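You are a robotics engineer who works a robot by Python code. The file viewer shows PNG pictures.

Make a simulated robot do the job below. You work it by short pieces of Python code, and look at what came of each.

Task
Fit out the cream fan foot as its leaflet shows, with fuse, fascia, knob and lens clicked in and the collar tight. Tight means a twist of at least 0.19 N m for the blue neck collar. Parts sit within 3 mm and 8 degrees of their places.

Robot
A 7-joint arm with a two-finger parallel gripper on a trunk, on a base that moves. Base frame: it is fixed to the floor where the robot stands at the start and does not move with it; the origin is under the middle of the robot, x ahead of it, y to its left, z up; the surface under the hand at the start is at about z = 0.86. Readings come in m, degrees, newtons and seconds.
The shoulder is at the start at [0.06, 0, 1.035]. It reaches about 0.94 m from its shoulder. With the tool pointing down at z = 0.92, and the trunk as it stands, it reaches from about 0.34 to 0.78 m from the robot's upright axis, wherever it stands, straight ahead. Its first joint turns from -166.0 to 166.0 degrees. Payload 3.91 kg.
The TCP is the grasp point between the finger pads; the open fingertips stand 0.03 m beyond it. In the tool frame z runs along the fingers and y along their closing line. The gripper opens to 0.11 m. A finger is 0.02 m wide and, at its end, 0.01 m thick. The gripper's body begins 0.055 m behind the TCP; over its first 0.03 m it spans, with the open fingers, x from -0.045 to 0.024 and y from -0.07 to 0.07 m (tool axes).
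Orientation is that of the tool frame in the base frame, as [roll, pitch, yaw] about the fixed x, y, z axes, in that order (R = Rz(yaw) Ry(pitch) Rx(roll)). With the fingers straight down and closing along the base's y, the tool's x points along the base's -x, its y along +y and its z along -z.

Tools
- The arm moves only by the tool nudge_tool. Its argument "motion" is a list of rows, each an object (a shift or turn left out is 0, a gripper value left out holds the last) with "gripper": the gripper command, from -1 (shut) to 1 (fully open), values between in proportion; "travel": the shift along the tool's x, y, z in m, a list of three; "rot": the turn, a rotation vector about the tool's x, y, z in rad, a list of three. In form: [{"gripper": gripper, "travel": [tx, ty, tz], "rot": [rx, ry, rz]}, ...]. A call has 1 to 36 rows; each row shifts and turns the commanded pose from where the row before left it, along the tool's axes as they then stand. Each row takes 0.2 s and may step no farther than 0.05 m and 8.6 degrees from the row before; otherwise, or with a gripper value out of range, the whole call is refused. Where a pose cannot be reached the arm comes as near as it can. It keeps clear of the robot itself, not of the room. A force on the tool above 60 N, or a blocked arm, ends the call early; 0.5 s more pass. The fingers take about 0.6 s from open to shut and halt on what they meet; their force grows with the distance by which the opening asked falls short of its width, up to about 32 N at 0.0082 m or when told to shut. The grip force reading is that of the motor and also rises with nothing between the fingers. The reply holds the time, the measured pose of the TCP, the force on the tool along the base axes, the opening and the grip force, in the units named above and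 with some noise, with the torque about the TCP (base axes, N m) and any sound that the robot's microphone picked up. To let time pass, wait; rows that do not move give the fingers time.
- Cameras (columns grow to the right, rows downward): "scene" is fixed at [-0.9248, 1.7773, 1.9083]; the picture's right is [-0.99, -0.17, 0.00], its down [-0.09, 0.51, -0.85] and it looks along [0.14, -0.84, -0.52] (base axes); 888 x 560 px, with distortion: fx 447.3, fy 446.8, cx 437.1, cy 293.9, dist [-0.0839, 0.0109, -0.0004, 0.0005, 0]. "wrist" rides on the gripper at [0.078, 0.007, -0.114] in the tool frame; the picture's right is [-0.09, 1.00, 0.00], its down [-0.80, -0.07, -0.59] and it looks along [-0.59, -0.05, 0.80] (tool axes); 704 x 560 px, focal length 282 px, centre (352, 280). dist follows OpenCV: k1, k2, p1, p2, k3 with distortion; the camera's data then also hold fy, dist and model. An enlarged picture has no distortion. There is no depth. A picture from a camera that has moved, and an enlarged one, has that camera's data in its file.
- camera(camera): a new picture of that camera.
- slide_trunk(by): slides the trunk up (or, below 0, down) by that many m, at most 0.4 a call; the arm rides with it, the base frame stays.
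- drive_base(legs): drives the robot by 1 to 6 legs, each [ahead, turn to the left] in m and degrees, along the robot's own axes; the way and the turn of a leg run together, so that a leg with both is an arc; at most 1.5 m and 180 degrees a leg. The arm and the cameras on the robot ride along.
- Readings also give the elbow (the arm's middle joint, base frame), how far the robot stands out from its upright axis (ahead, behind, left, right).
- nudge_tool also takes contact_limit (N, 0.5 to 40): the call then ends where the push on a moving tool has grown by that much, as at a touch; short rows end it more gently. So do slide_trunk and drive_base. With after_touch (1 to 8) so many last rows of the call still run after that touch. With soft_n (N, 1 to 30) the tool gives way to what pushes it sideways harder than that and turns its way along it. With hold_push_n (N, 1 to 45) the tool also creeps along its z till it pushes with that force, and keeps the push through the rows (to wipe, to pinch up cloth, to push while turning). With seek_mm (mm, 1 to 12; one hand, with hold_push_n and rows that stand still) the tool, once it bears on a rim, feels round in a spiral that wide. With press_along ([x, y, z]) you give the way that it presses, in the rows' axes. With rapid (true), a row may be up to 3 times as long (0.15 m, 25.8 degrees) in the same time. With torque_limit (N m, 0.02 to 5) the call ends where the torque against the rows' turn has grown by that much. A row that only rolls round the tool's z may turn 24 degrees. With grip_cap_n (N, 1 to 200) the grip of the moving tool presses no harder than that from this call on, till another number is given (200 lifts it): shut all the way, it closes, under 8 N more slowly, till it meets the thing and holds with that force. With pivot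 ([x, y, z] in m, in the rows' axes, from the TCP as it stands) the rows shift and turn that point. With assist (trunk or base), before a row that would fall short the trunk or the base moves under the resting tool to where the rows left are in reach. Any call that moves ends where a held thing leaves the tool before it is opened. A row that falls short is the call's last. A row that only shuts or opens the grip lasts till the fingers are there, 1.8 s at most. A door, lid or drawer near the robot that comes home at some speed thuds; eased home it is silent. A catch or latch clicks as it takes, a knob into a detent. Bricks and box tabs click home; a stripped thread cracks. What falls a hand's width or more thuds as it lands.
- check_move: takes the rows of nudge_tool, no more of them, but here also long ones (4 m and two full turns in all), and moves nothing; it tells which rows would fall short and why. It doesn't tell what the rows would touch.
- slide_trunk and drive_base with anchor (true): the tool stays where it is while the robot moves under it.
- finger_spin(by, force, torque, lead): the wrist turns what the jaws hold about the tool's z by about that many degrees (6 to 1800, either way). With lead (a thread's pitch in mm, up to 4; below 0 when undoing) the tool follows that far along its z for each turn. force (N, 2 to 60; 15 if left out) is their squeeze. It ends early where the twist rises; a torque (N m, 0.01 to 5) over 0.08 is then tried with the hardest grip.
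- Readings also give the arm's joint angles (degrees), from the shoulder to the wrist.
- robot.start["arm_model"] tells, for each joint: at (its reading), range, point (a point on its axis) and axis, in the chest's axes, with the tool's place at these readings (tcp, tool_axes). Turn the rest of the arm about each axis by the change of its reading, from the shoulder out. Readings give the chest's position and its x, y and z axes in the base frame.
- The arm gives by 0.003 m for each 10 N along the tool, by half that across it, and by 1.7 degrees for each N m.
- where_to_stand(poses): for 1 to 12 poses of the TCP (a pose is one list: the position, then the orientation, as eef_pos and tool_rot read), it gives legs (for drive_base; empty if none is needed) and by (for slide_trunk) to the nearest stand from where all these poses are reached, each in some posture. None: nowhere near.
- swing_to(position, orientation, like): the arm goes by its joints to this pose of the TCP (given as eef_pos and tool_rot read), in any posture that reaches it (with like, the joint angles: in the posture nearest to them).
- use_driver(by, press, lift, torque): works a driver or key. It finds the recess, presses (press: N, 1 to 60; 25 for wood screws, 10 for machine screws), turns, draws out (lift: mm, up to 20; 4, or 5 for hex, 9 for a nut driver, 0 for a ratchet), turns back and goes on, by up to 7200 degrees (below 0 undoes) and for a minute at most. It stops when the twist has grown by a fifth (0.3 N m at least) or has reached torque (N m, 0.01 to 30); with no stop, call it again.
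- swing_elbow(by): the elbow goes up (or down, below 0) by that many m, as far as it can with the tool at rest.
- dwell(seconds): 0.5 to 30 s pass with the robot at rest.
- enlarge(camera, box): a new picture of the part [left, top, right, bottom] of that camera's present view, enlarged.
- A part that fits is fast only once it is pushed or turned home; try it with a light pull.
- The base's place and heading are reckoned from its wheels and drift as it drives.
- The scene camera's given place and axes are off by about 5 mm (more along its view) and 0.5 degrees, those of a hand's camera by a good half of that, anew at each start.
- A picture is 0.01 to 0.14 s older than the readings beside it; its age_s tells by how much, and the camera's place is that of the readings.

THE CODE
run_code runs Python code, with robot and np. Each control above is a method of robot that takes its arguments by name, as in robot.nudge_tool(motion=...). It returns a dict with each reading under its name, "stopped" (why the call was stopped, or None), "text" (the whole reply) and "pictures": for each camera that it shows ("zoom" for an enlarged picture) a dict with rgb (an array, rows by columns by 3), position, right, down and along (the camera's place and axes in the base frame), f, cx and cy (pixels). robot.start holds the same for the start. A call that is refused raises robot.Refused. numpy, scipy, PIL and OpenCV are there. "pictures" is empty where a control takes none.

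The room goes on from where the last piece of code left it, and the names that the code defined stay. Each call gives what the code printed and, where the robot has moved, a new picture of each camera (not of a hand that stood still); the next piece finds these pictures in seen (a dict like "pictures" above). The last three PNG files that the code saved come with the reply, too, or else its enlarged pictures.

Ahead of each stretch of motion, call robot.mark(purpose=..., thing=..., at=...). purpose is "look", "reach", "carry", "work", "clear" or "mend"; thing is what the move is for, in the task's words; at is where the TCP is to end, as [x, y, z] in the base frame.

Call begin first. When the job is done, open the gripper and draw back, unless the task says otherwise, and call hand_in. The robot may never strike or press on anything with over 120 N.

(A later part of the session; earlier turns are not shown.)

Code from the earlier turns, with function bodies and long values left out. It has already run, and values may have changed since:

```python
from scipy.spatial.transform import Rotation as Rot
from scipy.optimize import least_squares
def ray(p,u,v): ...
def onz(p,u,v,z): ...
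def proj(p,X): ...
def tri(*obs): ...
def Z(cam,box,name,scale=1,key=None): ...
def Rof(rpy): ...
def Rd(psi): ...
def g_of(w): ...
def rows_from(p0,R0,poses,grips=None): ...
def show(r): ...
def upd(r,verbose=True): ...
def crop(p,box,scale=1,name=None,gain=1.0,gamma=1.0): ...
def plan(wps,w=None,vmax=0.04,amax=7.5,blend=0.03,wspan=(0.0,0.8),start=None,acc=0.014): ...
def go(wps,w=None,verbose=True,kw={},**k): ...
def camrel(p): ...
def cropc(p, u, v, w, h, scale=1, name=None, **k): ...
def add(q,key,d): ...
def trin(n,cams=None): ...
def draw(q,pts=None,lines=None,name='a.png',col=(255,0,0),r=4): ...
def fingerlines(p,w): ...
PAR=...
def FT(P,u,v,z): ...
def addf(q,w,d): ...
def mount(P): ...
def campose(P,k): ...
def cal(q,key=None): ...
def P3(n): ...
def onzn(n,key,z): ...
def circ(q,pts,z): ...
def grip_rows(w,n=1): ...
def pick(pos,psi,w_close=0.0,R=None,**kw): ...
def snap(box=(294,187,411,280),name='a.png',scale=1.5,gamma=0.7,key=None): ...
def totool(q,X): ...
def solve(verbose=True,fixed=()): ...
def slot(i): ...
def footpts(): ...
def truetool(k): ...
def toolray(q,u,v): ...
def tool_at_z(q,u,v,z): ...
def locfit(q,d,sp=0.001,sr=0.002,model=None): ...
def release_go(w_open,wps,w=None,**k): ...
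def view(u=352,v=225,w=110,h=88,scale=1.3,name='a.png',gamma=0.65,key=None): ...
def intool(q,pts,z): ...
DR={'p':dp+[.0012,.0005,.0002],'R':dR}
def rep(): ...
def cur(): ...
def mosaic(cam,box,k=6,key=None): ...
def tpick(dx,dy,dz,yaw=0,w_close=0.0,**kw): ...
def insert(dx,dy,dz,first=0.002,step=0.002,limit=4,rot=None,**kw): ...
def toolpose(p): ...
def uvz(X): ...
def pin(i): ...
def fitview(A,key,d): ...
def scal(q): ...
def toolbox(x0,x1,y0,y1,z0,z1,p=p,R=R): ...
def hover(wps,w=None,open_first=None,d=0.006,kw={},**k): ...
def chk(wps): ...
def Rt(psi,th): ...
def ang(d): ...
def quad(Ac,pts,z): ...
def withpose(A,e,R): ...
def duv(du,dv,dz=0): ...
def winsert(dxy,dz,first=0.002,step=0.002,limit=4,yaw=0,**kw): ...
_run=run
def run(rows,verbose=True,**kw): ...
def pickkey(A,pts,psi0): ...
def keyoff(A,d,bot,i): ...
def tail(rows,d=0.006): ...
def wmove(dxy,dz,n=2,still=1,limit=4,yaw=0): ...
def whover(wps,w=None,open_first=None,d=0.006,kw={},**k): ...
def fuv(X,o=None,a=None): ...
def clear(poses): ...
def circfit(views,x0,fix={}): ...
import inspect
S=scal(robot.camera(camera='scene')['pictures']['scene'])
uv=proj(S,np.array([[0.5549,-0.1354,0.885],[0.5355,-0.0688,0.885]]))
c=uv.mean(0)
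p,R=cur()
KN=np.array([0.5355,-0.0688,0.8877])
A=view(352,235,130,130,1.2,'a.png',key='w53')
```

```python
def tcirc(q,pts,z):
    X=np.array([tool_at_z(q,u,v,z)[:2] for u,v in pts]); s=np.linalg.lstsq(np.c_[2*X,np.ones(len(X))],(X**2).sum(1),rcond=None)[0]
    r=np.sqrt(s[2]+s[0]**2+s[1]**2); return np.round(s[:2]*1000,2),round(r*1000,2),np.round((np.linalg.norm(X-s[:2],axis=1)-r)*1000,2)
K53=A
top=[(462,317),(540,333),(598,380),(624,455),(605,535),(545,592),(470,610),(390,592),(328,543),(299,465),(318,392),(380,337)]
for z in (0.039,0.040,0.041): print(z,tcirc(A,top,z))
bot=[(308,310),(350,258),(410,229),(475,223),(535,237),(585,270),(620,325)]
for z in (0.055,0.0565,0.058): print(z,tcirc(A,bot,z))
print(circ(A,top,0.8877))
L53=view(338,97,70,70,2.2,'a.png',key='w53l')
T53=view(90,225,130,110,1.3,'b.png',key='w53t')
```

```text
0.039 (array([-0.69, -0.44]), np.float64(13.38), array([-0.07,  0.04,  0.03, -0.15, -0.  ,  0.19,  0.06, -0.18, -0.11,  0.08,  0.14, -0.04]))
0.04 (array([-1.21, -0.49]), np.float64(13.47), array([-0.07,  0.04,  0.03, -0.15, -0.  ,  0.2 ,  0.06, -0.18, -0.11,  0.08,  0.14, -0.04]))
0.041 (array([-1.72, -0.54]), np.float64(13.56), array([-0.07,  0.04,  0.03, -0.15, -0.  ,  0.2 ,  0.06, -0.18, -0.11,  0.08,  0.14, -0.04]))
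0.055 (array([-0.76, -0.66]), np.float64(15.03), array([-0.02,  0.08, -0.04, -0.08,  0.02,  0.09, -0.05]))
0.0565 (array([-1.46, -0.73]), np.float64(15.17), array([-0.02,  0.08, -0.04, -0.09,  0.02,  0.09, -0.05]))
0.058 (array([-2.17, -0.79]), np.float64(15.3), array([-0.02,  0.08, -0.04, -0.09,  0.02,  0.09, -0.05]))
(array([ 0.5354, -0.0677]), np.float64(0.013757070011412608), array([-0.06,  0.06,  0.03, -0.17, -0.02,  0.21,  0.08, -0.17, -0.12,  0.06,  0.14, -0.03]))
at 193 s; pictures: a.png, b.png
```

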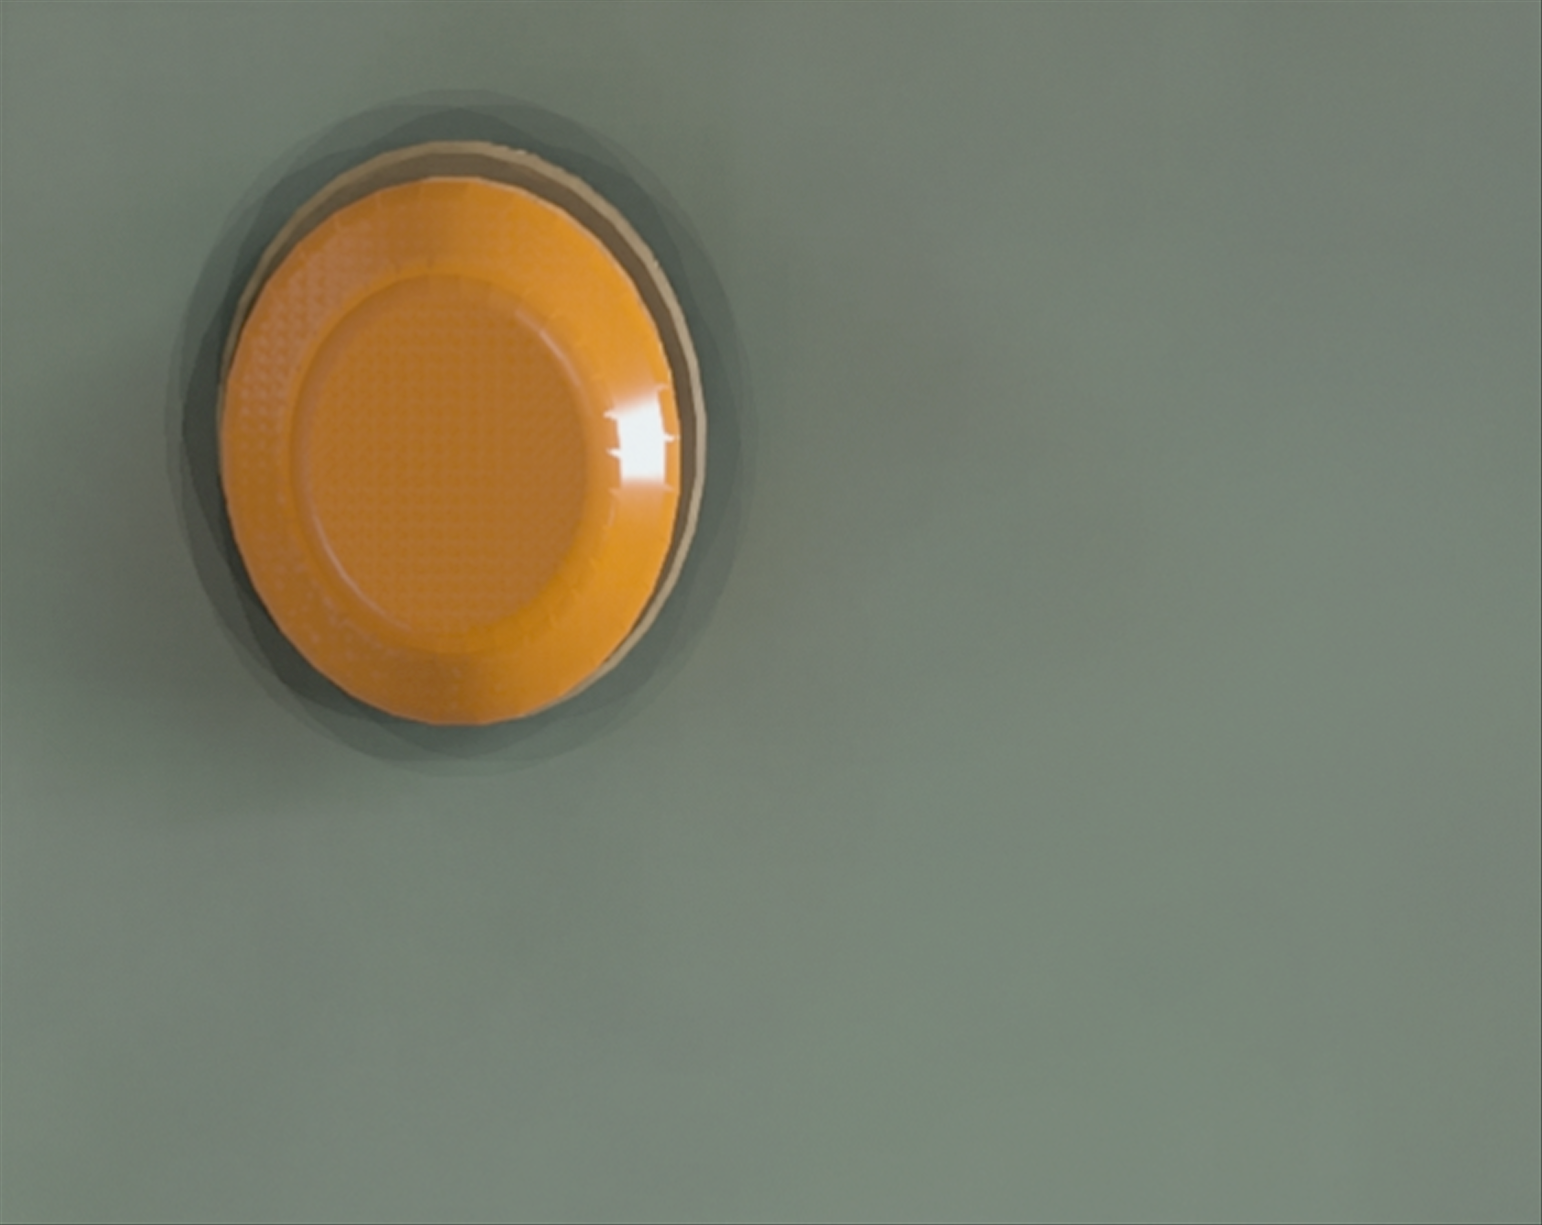

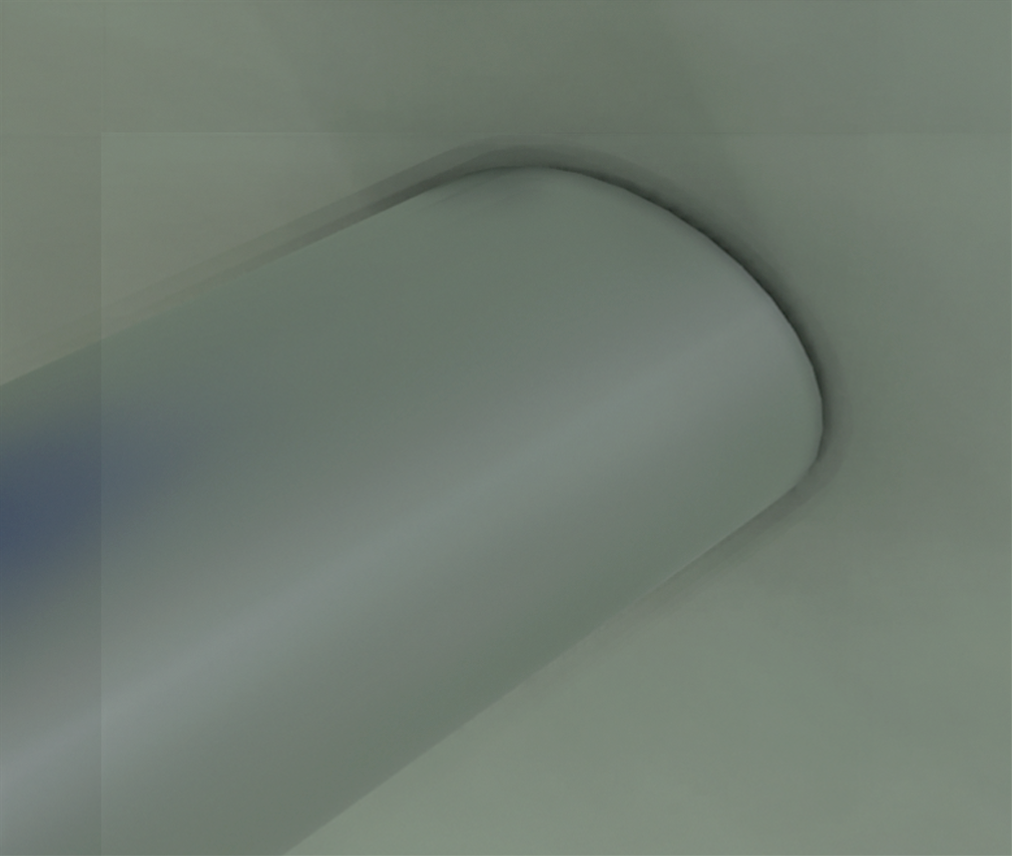

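```python
lensrim=[(455,178),(545,200),(630,280),(678,420),(662,570),(590,685),(470,724),(350,695),(260,600),(223,460),(250,320),(335,215)]
for z in (0.8845,0.886): print('lens',circ(L53,lensrim,z))
tb=[(440,188),(530,167),(620,186),(700,232),(770,298),(812,370),(822,425),(812,468)]
print('tube',circ(T53,tb,0.8712),circ(T53,tb,0.8722))
p,R=cur()
robot.mark(purpose='reach',thing='knob',at=[float(p[0]),float(p[1]),0.906])
r=tpick(-0.001,-0.0006,0.0215,0,0.0)
A=view(352,205,130,110,1.2,'a.png',key='w54')
```

```text
lens (array([ 0.5549, -0.1356]), np.float64(0.008161300415831317), array([ 0.01,  0.11,  0.05, -0.12, -0.09,  0.16, -0.1 ,  0.02,  0.07, -0.01, -0.07, -0.05]))
lens (array([ 0.5549, -0.1357]), np.float64(0.00808327651124488), array([ 0.01,  0.11,  0.05, -0.12, -0.09,  0.16, -0.09,  0.02,  0.07, -0.01, -0.07, -0.05]))
tube (array([ 0.6919, -0.0439]), np.float64(0.015141429396694784), array([-0.03, -0.08,  0.16,  0.02, -0.05, -0.09, -0.05,  0.11])) (array([ 0.6911, -0.0445]), np.float64(0.015052466826815762), array([-0.03, -0.08,  0.16,  0.02, -0.05, -0.09, -0.05,  0.11]))
clock: 194.6 | eef_pos: [0.5354, -0.0702, 0.9039] | tool_rot: [-179.9, 0.2, -74.2] | ft_force: [-0.6, 0.7, -0.3] | mean force: [0.06, -0.17, -0.05] | torque: [-0.02, 0.0, 0.04] | gripper_width: 0.029 | finger_force: 31.9 | joint angles: [24.6, 30.8, 20.6, 108.9, -15.0, 43.0, -101.4] | joints allow a turn about the tool's z of: [340.0, -110.0]
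  est-DR mm [-0.5 -1.4 -1.1] deg [ 0.28  0.07 -0.13] DR [ 0.5358 -0.0685  0.9062]
  at [ 0.5358 -0.0685  0.9062] [-180.        0.      -74.0728]
at 195 s; pictures: scene, wrist, a.png
```

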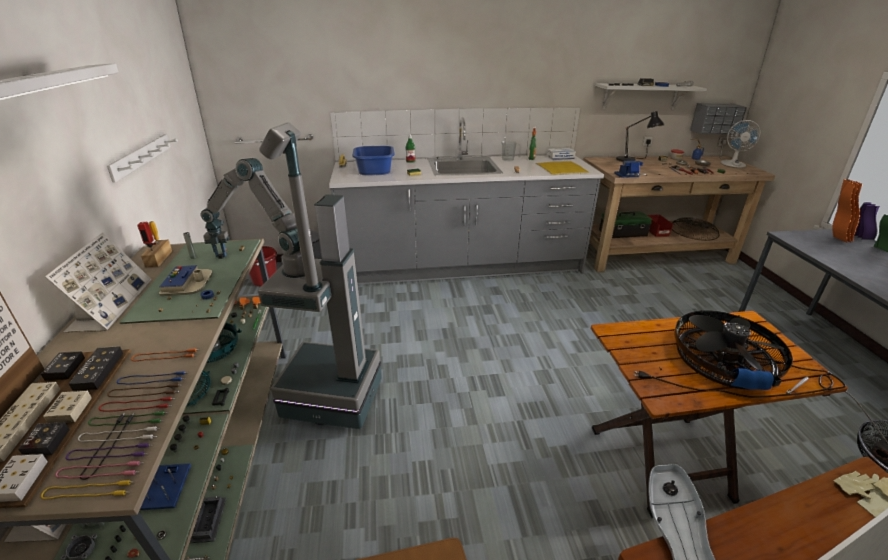

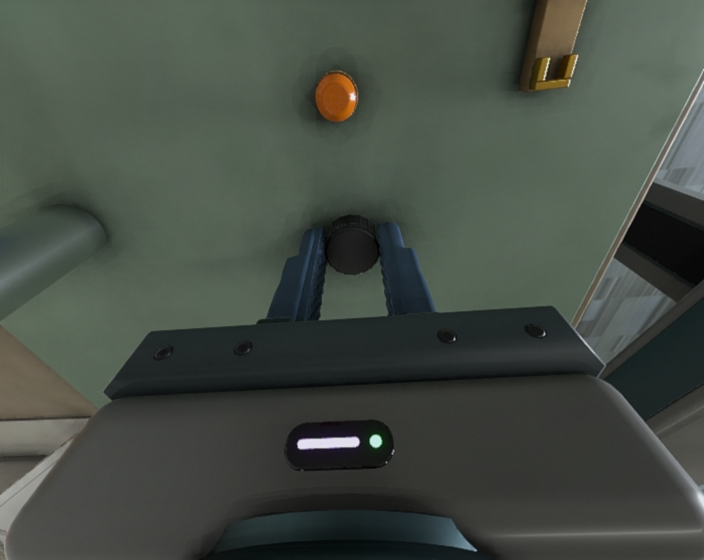

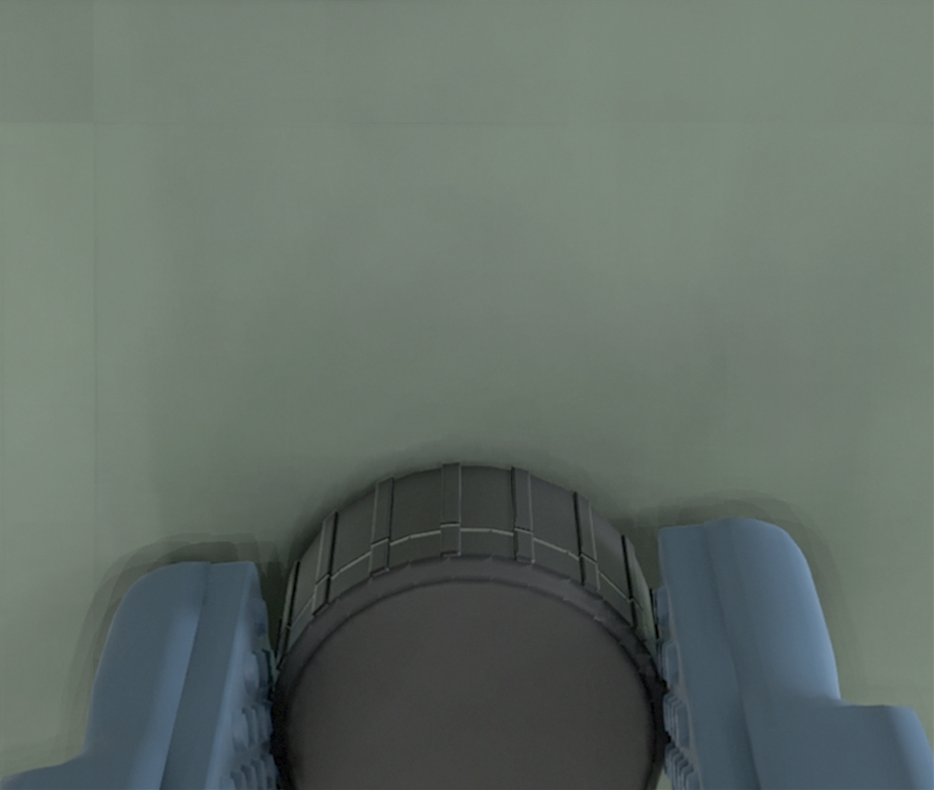

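```python
K54=view(352,243,80,75,2.0,'b.png',key='w54k')
L54=view(337,97,70,70,1.5,None,key='w54l')
p,R=cur()
tgt=FT(PAR,0.1297,-0.0076,0.997)
robot.mark(purpose='carry',thing='knob',at=[float(x) for x in tgt])
r=whover([(p+[0,0,0.035],R),(np.array([0.552,0.09,1.0]),R),(tgt,R)],d=0.004)
A=view(345,195,140,130,1.2,'a.png',key='w55')
S=scal(Z('scene',[158,258,204,294],'c.png',1.3))
```

```text
clock: 198.3 | eef_pos: [0.5762, 0.2735, 0.9964] | tool_rot: [179.8, 0.1, -74.2] | ft_force: [-0.5, 0.1, -0.7] | torque: [-0.02, -0.01, -0.01] | gripper_width: 0.029 | finger_force: 32.4 | joint angles: [-11.7, 38.0, 25.7, 80.1, -16.8, 65.8, -66.3] | joints allow a turn about the tool's z of: [280.0, -130.0]
  est-DR mm [1.1 0.6 0.4] deg [ 0.06  0.19 -0.15] DR [0.5754 0.2736 0.997 ]
at 198 s; pictures: scene, wrist, b.png, a.png, c.png
```

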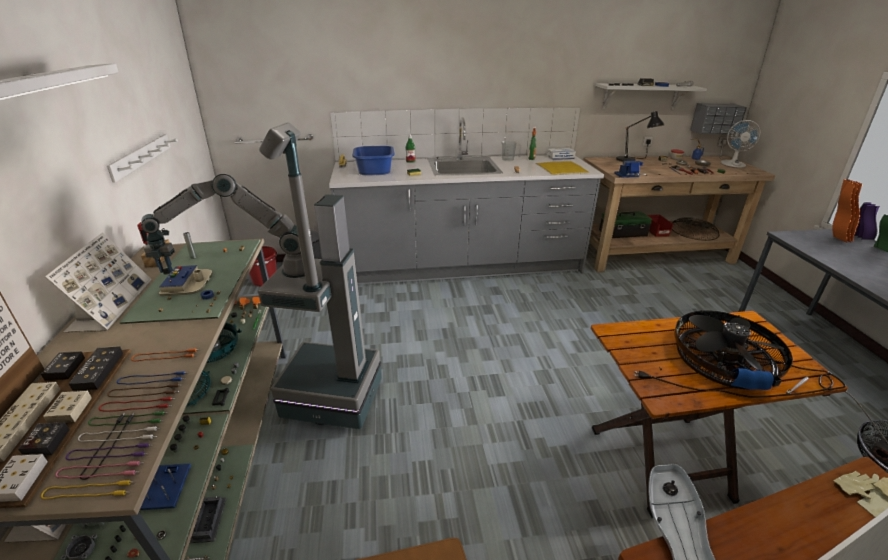

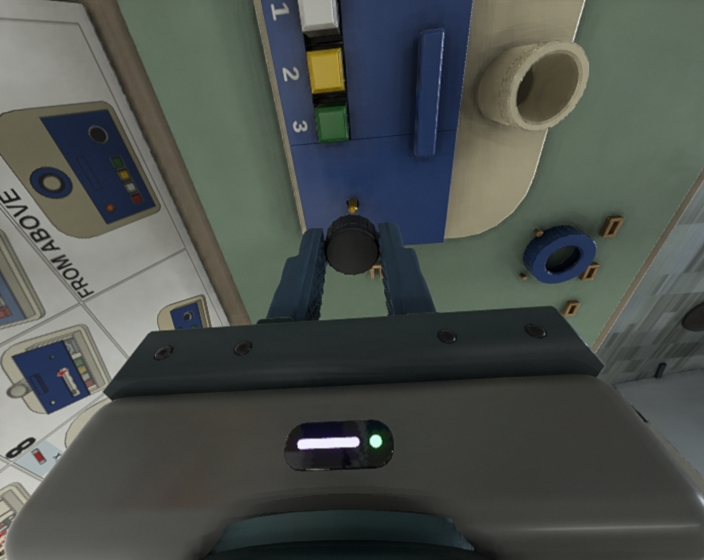

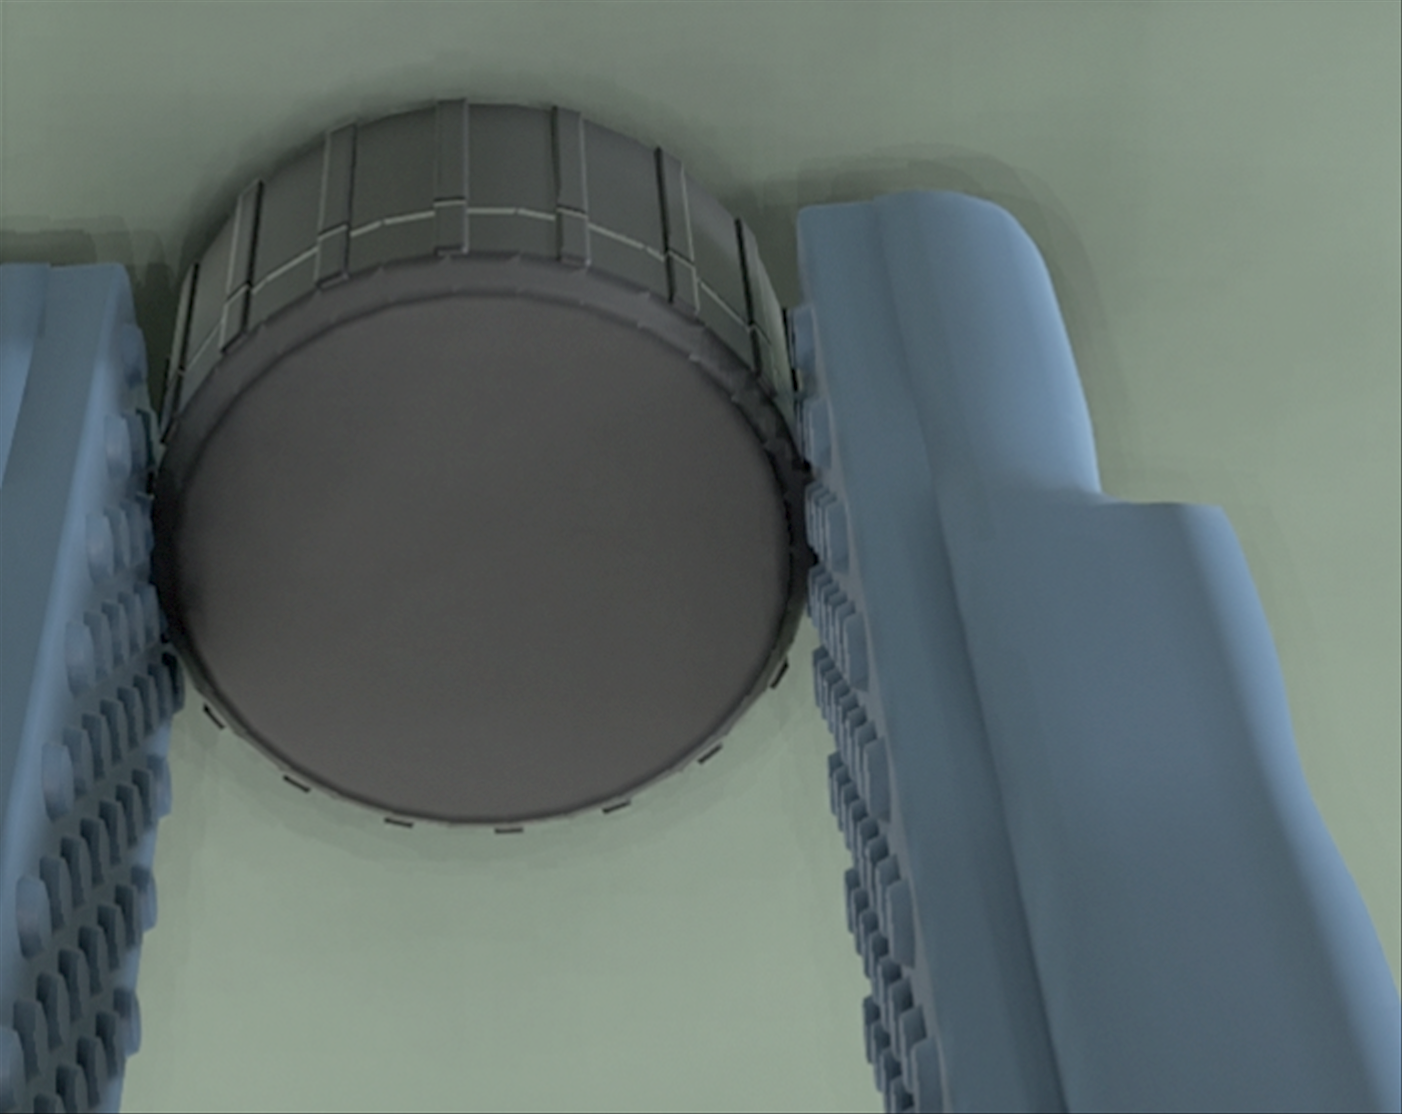

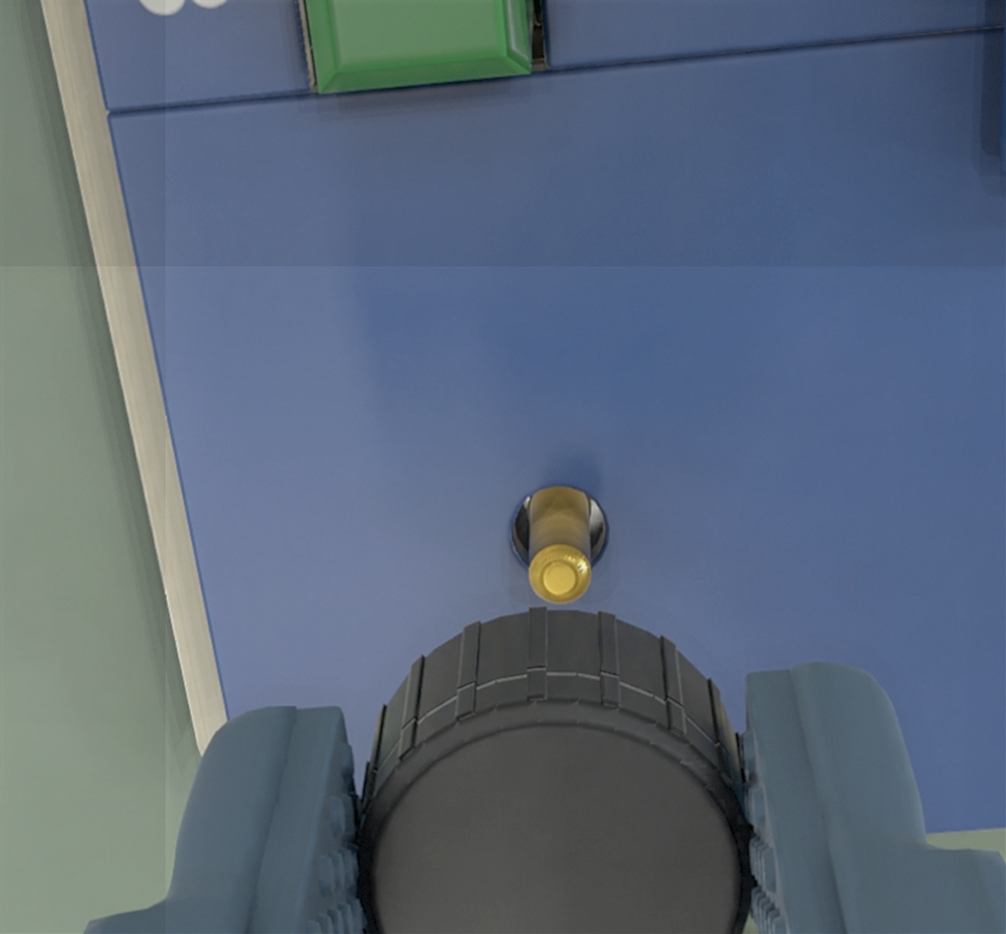

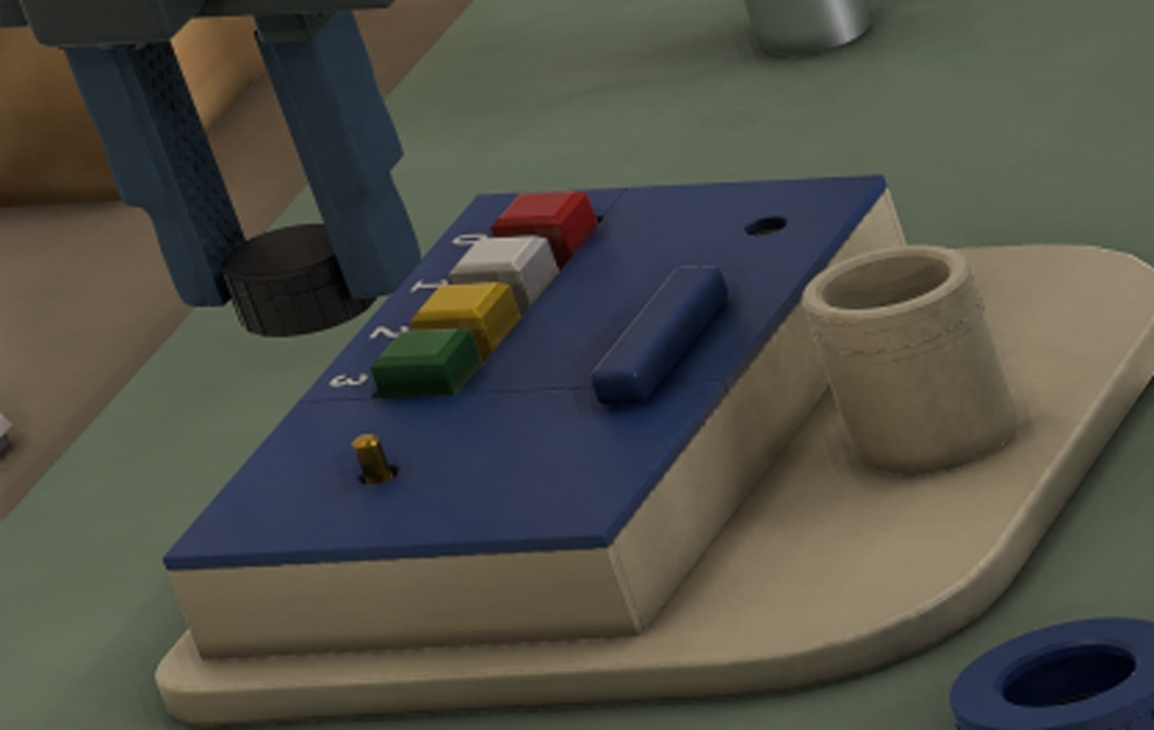

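```python
top=[(480,293),(620,315),(725,385),(787,510),(770,655),(670,765),(500,821),(330,792),(220,700),(177,560),(215,425),(330,330)]
for z in (0.016,0.017,0.018): print(z,tcirc(K54,top,z))
bot=[(215,225),(290,155),(395,111),(510,103),(620,130),(712,195)]
for z in (0.032,0.033,0.034): print(z,tcirc(K54,bot,z))
K55=A
hole=[(560,485),(595,497),(609,530),(600,557),(520,560),(511,532),(523,498)]
for z in (0.084,0.085,0.086): print('hole',z,tcirc(A,hole,z))
for z in (0.0735,0.0745,0.0755): print('shaft',z,tool_at_z(A,560,578,z)*1000)
print('hole w',uvz(np.r_[circ(A,hole,0.9115)[0],0]),'shaft',uvz(onz(A,560,578,0.9225)))
M55=view(355,105,170,130,1.0,'a.png',key='w55m')
C55=view(560,255,90,80,1.6,'b.png',key='w55c')
SO55=view(540,85,125,105,1.3,'c.png',key='w55s')
```

```text
0.016 (array([0.51, 0.21]), np.float64(13.45), array([-0.1 ,  0.13,  0.18, -0.02, -0.02, -0.16, -0.09,  0.2 ,  0.11, -0.1 ,  0.02, -0.15]))
0.017 (array([-0.1 ,  0.16]), np.float64(13.55), array([-0.1 ,  0.13,  0.18, -0.02, -0.02, -0.17, -0.09,  0.2 ,  0.11, -0.1 ,  0.02, -0.15]))
0.018 (array([-0.7 ,  0.11]), np.float64(13.66), array([-0.1 ,  0.13,  0.18, -0.02, -0.02, -0.17, -0.09,  0.2 ,  0.12, -0.1 ,  0.02, -0.15]))
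0.032 (array([ 0.42, -0.08]), np.float64(14.97), array([ 0.  ,  0.02, -0.02, -0.03,  0.06, -0.03]))
0.033 (array([-0.12, -0.13]), np.float64(15.07), array([ 0.  ,  0.02, -0.02, -0.03,  0.06, -0.03]))
0.034 (array([-0.65, -0.18]), np.float64(15.18), array([ 0.  ,  0.02, -0.02, -0.03,  0.06, -0.03]))
hole 0.084 (array([0.9 , 0.65]), np.float64(4.89), array([-0.14,  0.08,  0.03, -0.05,  0.04, -0.06,  0.09]))
hole 0.085 (array([0.51, 0.62]), np.float64(4.91), array([-0.14,  0.08,  0.03, -0.05,  0.04, -0.06,  0.1 ]))
hole 0.086 (array([0.12, 0.59]), np.float64(4.94), array([-0.14,  0.08,  0.03, -0.06,  0.04, -0.06,  0.1 ]))
shaft 0.0735 [ 0.4237  0.6265 73.5   ]
shaft 0.0745 [ 0.0096  0.5944 74.5   ]
shaft 0.0755 [-0.4046  0.5623 75.5   ]
hole w [128.8  -6.6   0. ] shaft [129.1  -6.5 922.5]
at 198 s; pictures: a.png, b.png, c.png
```

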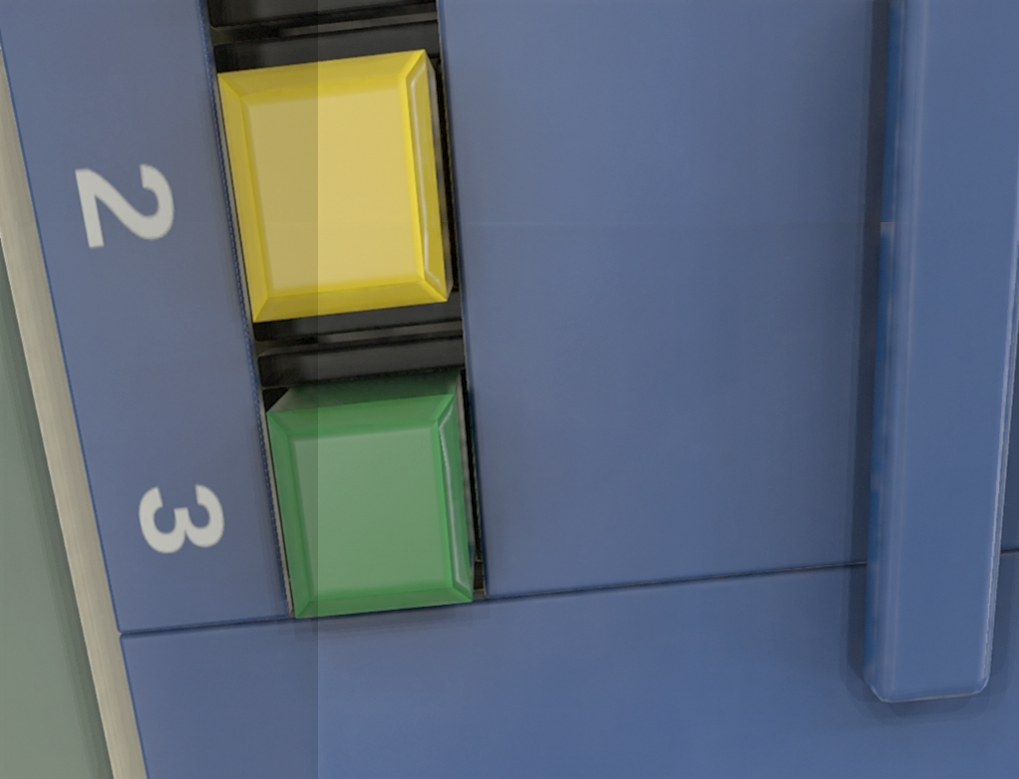

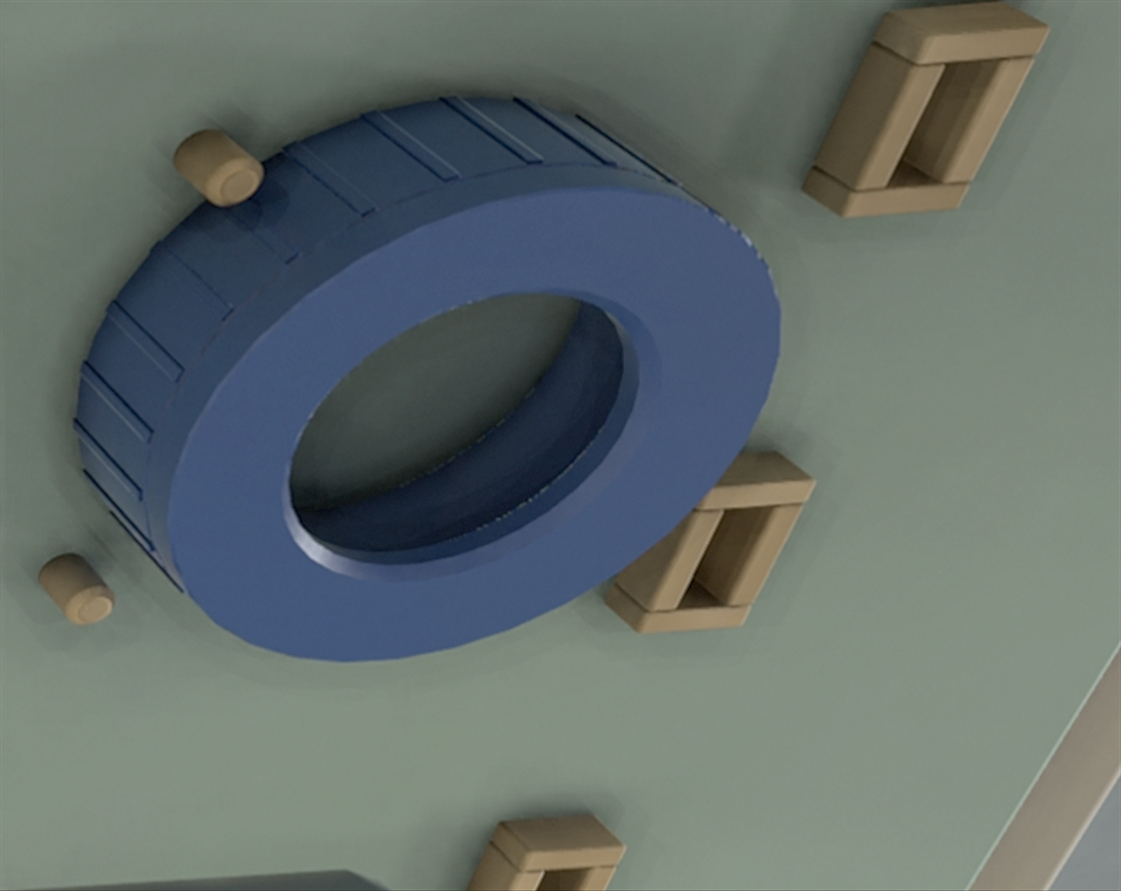

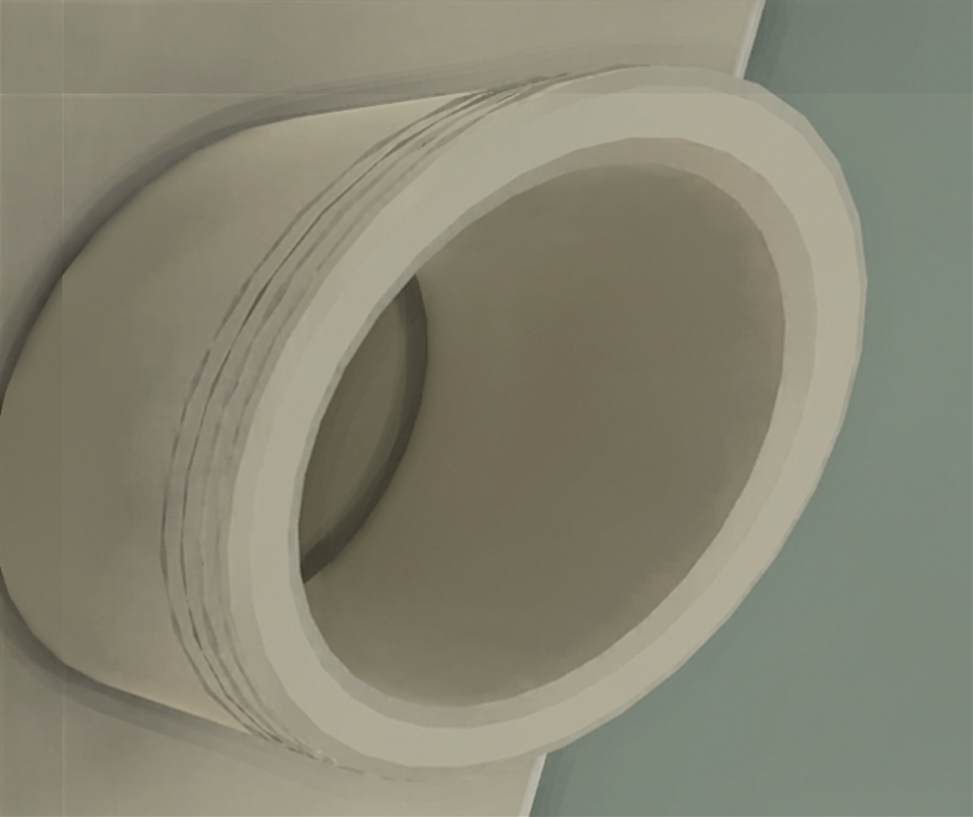

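```python
MOD={'seamL':onz(M55,121,634,0.9115),'winR':onz(M55,488,598,0.9115),'g1':onz(M55,268,410,0.920),'g2':onz(M55,297,617,0.920),'g3':onz(M55,472,601,0.920),'g4':onz(M55,454,394,0.920)}
SH=onz(K55,560,578,0.9225); HO=np.r_[circ(K55,hole,0.9115)[0],0.9115]
p,R=cur()
q=p+R.apply([0.0002,0.0006,0.0395])
robot.mark(purpose='carry',thing='knob',at=[float(x) for x in q])
rows,_=plan([(q,R)],vmax=0.02,acc=0.008)
r=run(rows+[{}])
A=view(345,110,200,130,0.95,'a.png',key='w56')
S=scal(Z('scene',[158,258,204,294],'c.png',1.3))
```

```text
clock: 199.6 | eef_pos: [0.5732, 0.272, 0.9569] | tool_rot: [179.9, 0.1, -74.2] | ft_force: [1.5, 0.2, 1.3] | torque: [-0.02, -0.06, 0.02] | gripper_width: 0.029 | finger_force: 32.6 | joint angles: [-12.0, 40.1, 24.8, 83.2, -17.9, 60.7, -65.3] | joints allow a turn about the tool's z of: [290.0, -130.0]
  est-DR mm [-0.8 -0.1  0.4] deg [ 0.11  0.11 -0.13] DR [0.5749 0.2732 0.9575]
at 200 s; pictures: scene, wrist, a.png, c.png
```

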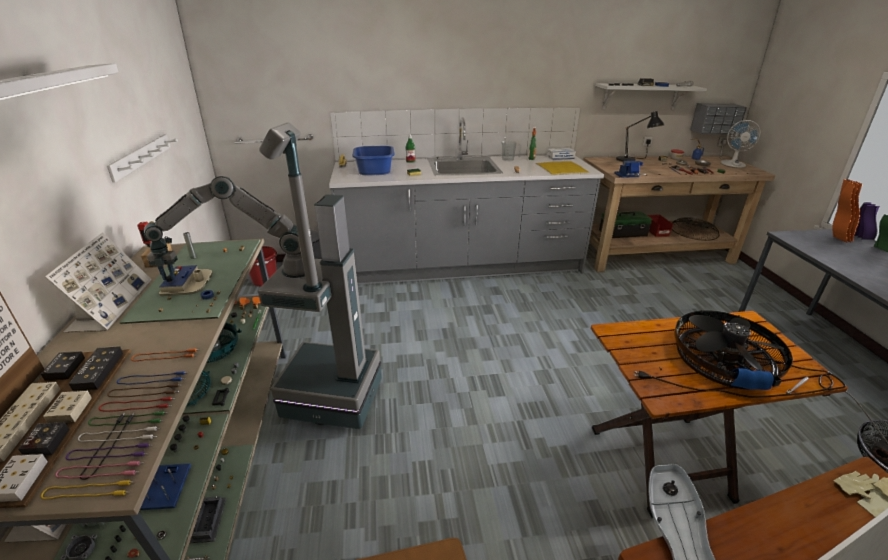

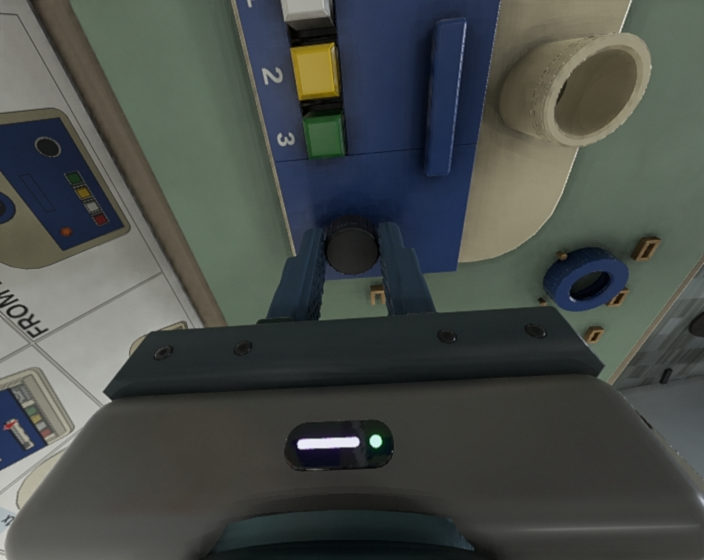

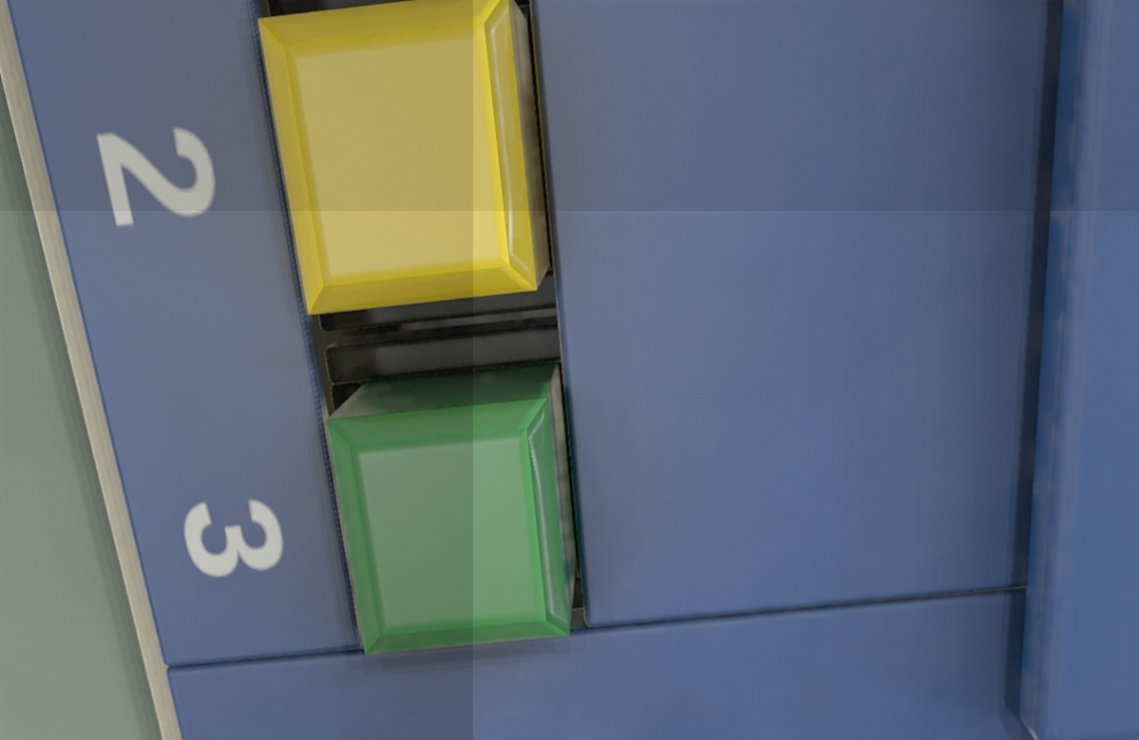

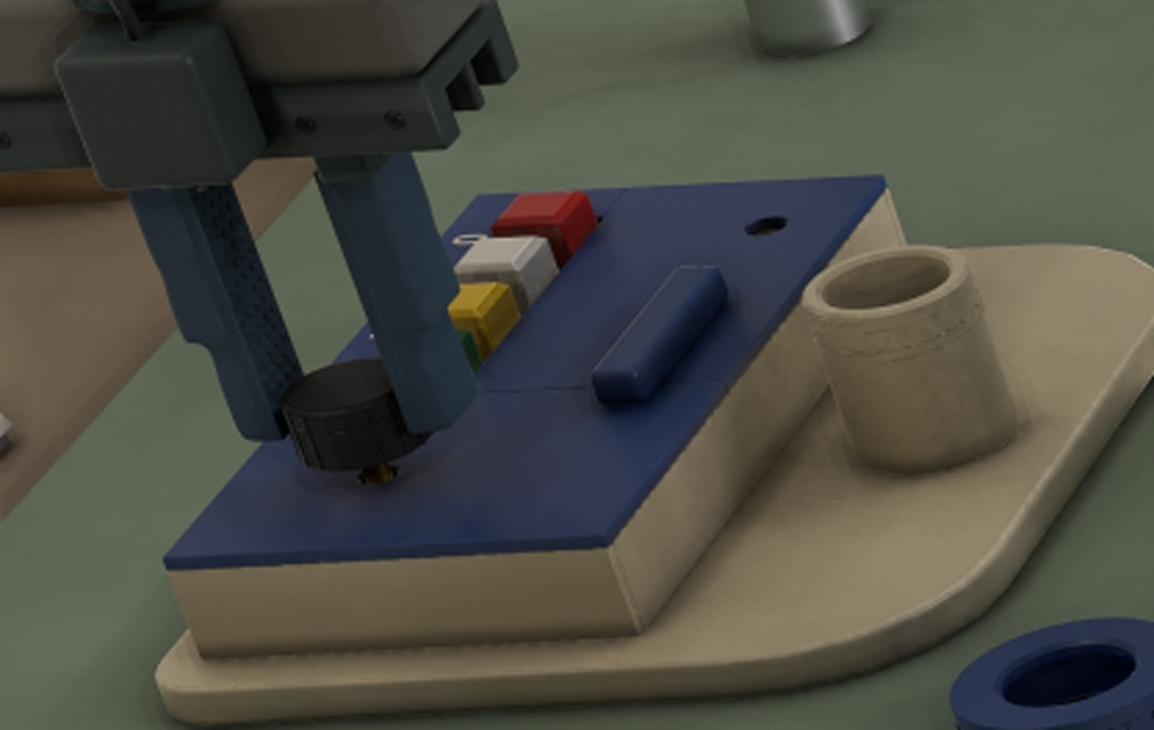

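```python
e,Rr=locfit(A,{'seamL':(169,667),'winR':(588,627),'g1':(328,419),'g2':(367,653),'g3':(570,634),'g4':(548,397)},0.002,0.001,model=MOD)
print('shaft in tool',Rr.inv().apply(SH-e)*1000,'hole',Rr.inv().apply(HO-e)*1000)
```

```text
locfit shift [ 0.9 -1.6  2.5 -0.   0.   0.3] res [0.7 0.8 1.3 0.3 0.8 1. ]
shaft in tool [-1.4189 -1.1984 37.5349] hole [-1.0633 -1.1486 48.5349]
at 200 s; pictures: none, as the robot has not moved
```

```python
K56=A
print(toolpose(K55)[0],toolpose(M55)[0],toolpose(K56)[0])
pa={'seamL':((121,634),(169,667),0),'winR':((488,598),(588,627),0),'g1':((268,410),(328,419),-8.5),'g2':((297,617),(367,653),-8.5),'g3':((472,601),(570,634),-8.5),'g4':((454,394),(548,397),-8.5),'y1':((219,73),(259,19),-8.5),'y2':((254,322),(309,314),-8.5),'y3':((447,301),(536,290),-8.5)}
for z55 in (0.083,0.0845,0.086,0.0875):
    X={n:tool_at_z(M55,*a,z55+h/1000) for n,(a,b,h) in pa.items()}
    def f(x):
        out=[]
        for n,(a,b,h) in pa.items():
            Y=Rot.from_rotvec([0,0,x[3]]).apply(X[n]-x[:3]); out+=list((tool_at_z(K56,*b,Y[2])-Y)[:2]*1000)
        return out
    s=least_squares(f,[0,0,0.0395,0],x_scale=.001)
    sh=tool_at_z(K55,560,578,z55-0.011)
    print(z55,np.round(s.x*1000,2),'rms',np.round(np.std(s.fun),2),'shaft now',np.round((sh-s.x[:3])*1000,2),'seam len',np.linalg.norm(X['seamL']-X['winR'])*1000,'key',np.linalg.norm(X['y2']-X['y3'])*1000, 'pitch',np.linalg.norm(X['y2']-X['g2'])*1000)
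S=scal(Z('scene',[160,266,184,286],None,1.0))
im=crop(S,[200,230,440,420],5,'c.png',gamma=0.6)
```

```text
[0.5754 0.2736 0.997 ] [0.5754 0.2736 0.997 ] [0.5749 0.2732 0.9575]
0.083 [ 0.26  1.43 38.3  -1.96] rms 0.06 shaft now [ 0.79 -0.76 33.7 ] seam len 38.819297138109604 key 17.762152381915573 pitch 24.803124803782637
0.0845 [ 0.26  1.45 38.6  -1.97] rms 0.06 shaft now [ 0.16 -0.82 34.9 ] seam len 39.11931092125717 key 17.905713875709864 pitch 25.00359452001041
0.086 [ 0.26  1.46 38.9  -1.99] rms 0.06 shaft now [-0.46 -0.88 36.1 ] seam len 39.41932470440472 key 18.049275369504144 pitch 25.20406423623819
0.0875 [ 0.27  1.47 39.2  -2.  ] rms 0.06 shaft now [-1.08 -0.94 37.3 ] seam len 39.719338487552285 key 18.192836863298428 pitch 25.40453395246597
at 200 s; pictures: c.png
```

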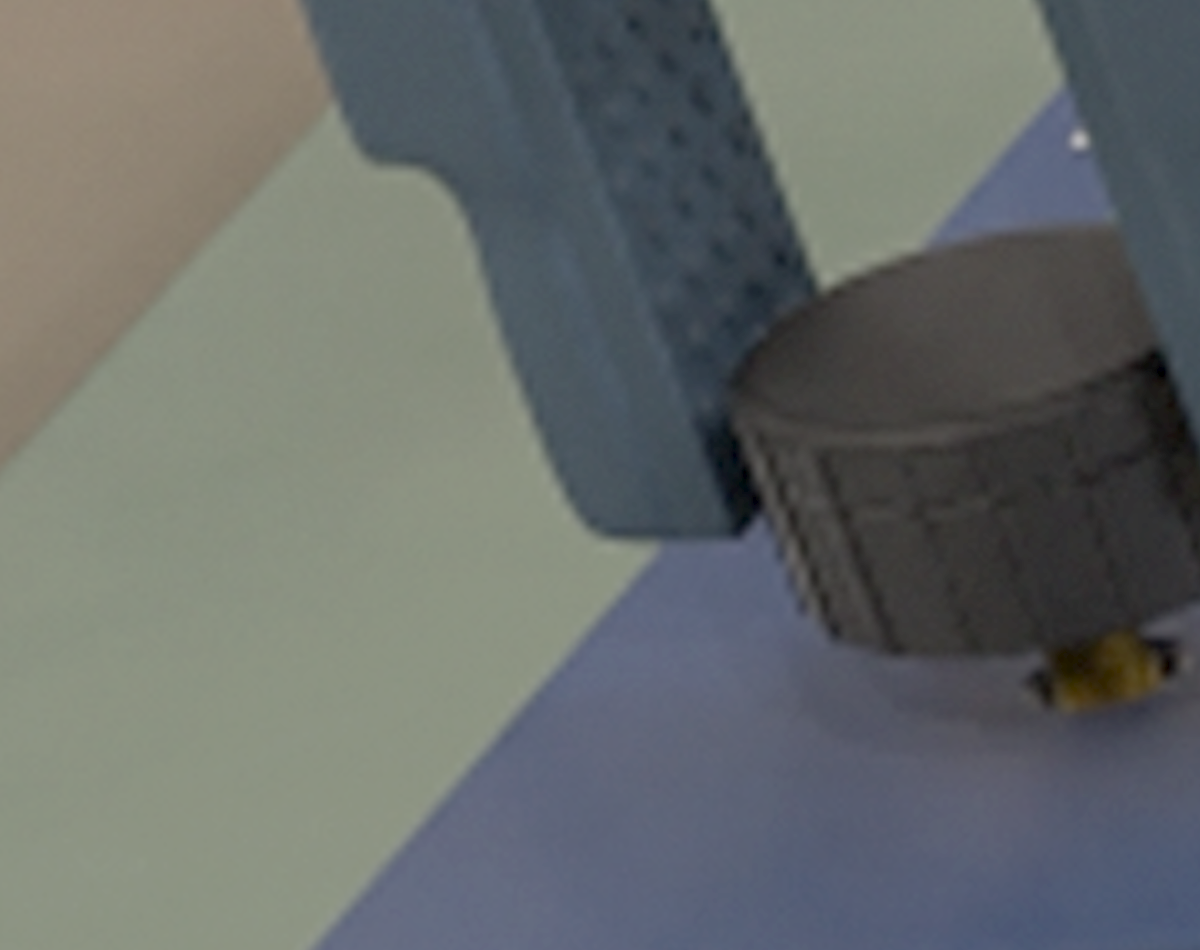

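```python
p,R=cur()
d=R.apply([-0.0003,-0.0007,0])
robot.mark(purpose='work',thing='knob',at=[float(p[0]+d[0]),float(p[1]+d[1]),0.945])
r=winsert(d[:2],0.0135,first=0.001,step=0.002,limit=6)
S=scal(Z('scene',[160,266,184,286],None,1.0))
im=crop(S,[250,250,560,480],4,'c.png',gamma=0.6)
r=robot.dwell(seconds=0.5); print(r['text'][:300])
```

```text
clock: 201.0 | eef_pos: [0.5749, 0.2733, 0.9571] | tool_rot: [179.9, 0.0, -74.2] | ft_force: [0.3, -1.6, 1.1] | torque: [-0.06, -0.02, 0.01] | gripper_width: 0.029 | finger_force: 31.7 | joint angles: [-12.2, 40.2, 24.8, 83.0, -18.0, 60.9, -65.2] | joints allow a turn about the tool's z of: [290.0, -130.0] | stopped in row 4: the force on the tool changed by as much as was asked; the commanded pose now lies on the row's line, as far along as the tool got
  DR z from reading
  est-DR mm [-0.4  0.2  0. ] deg [ 0.06  0.06 -0.19] DR [0.5755 0.2737 0.9579]
  down mm -0.4
clock: 201.5
eef_pos: [0.5748, 0.2735, 0.9572]
tool_rot: [179.9, 0.0, -74.2]
ft_force: [1.3, -1.2, 1.8]
mean force: [1.17, -1.41, 1.23]
torque: [-0.06, -0.07, 0.0]
gripper_width: 0.029
finger_force: 32.7
joint angles: [-12.2, 40.2, 24.8, 83.0, -18.0, 60.8, -65.2]
elbow: [0.3215, 0.0745, 1.3039]
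trun
at 201 s; pictures: scene, wrist, c.png
```

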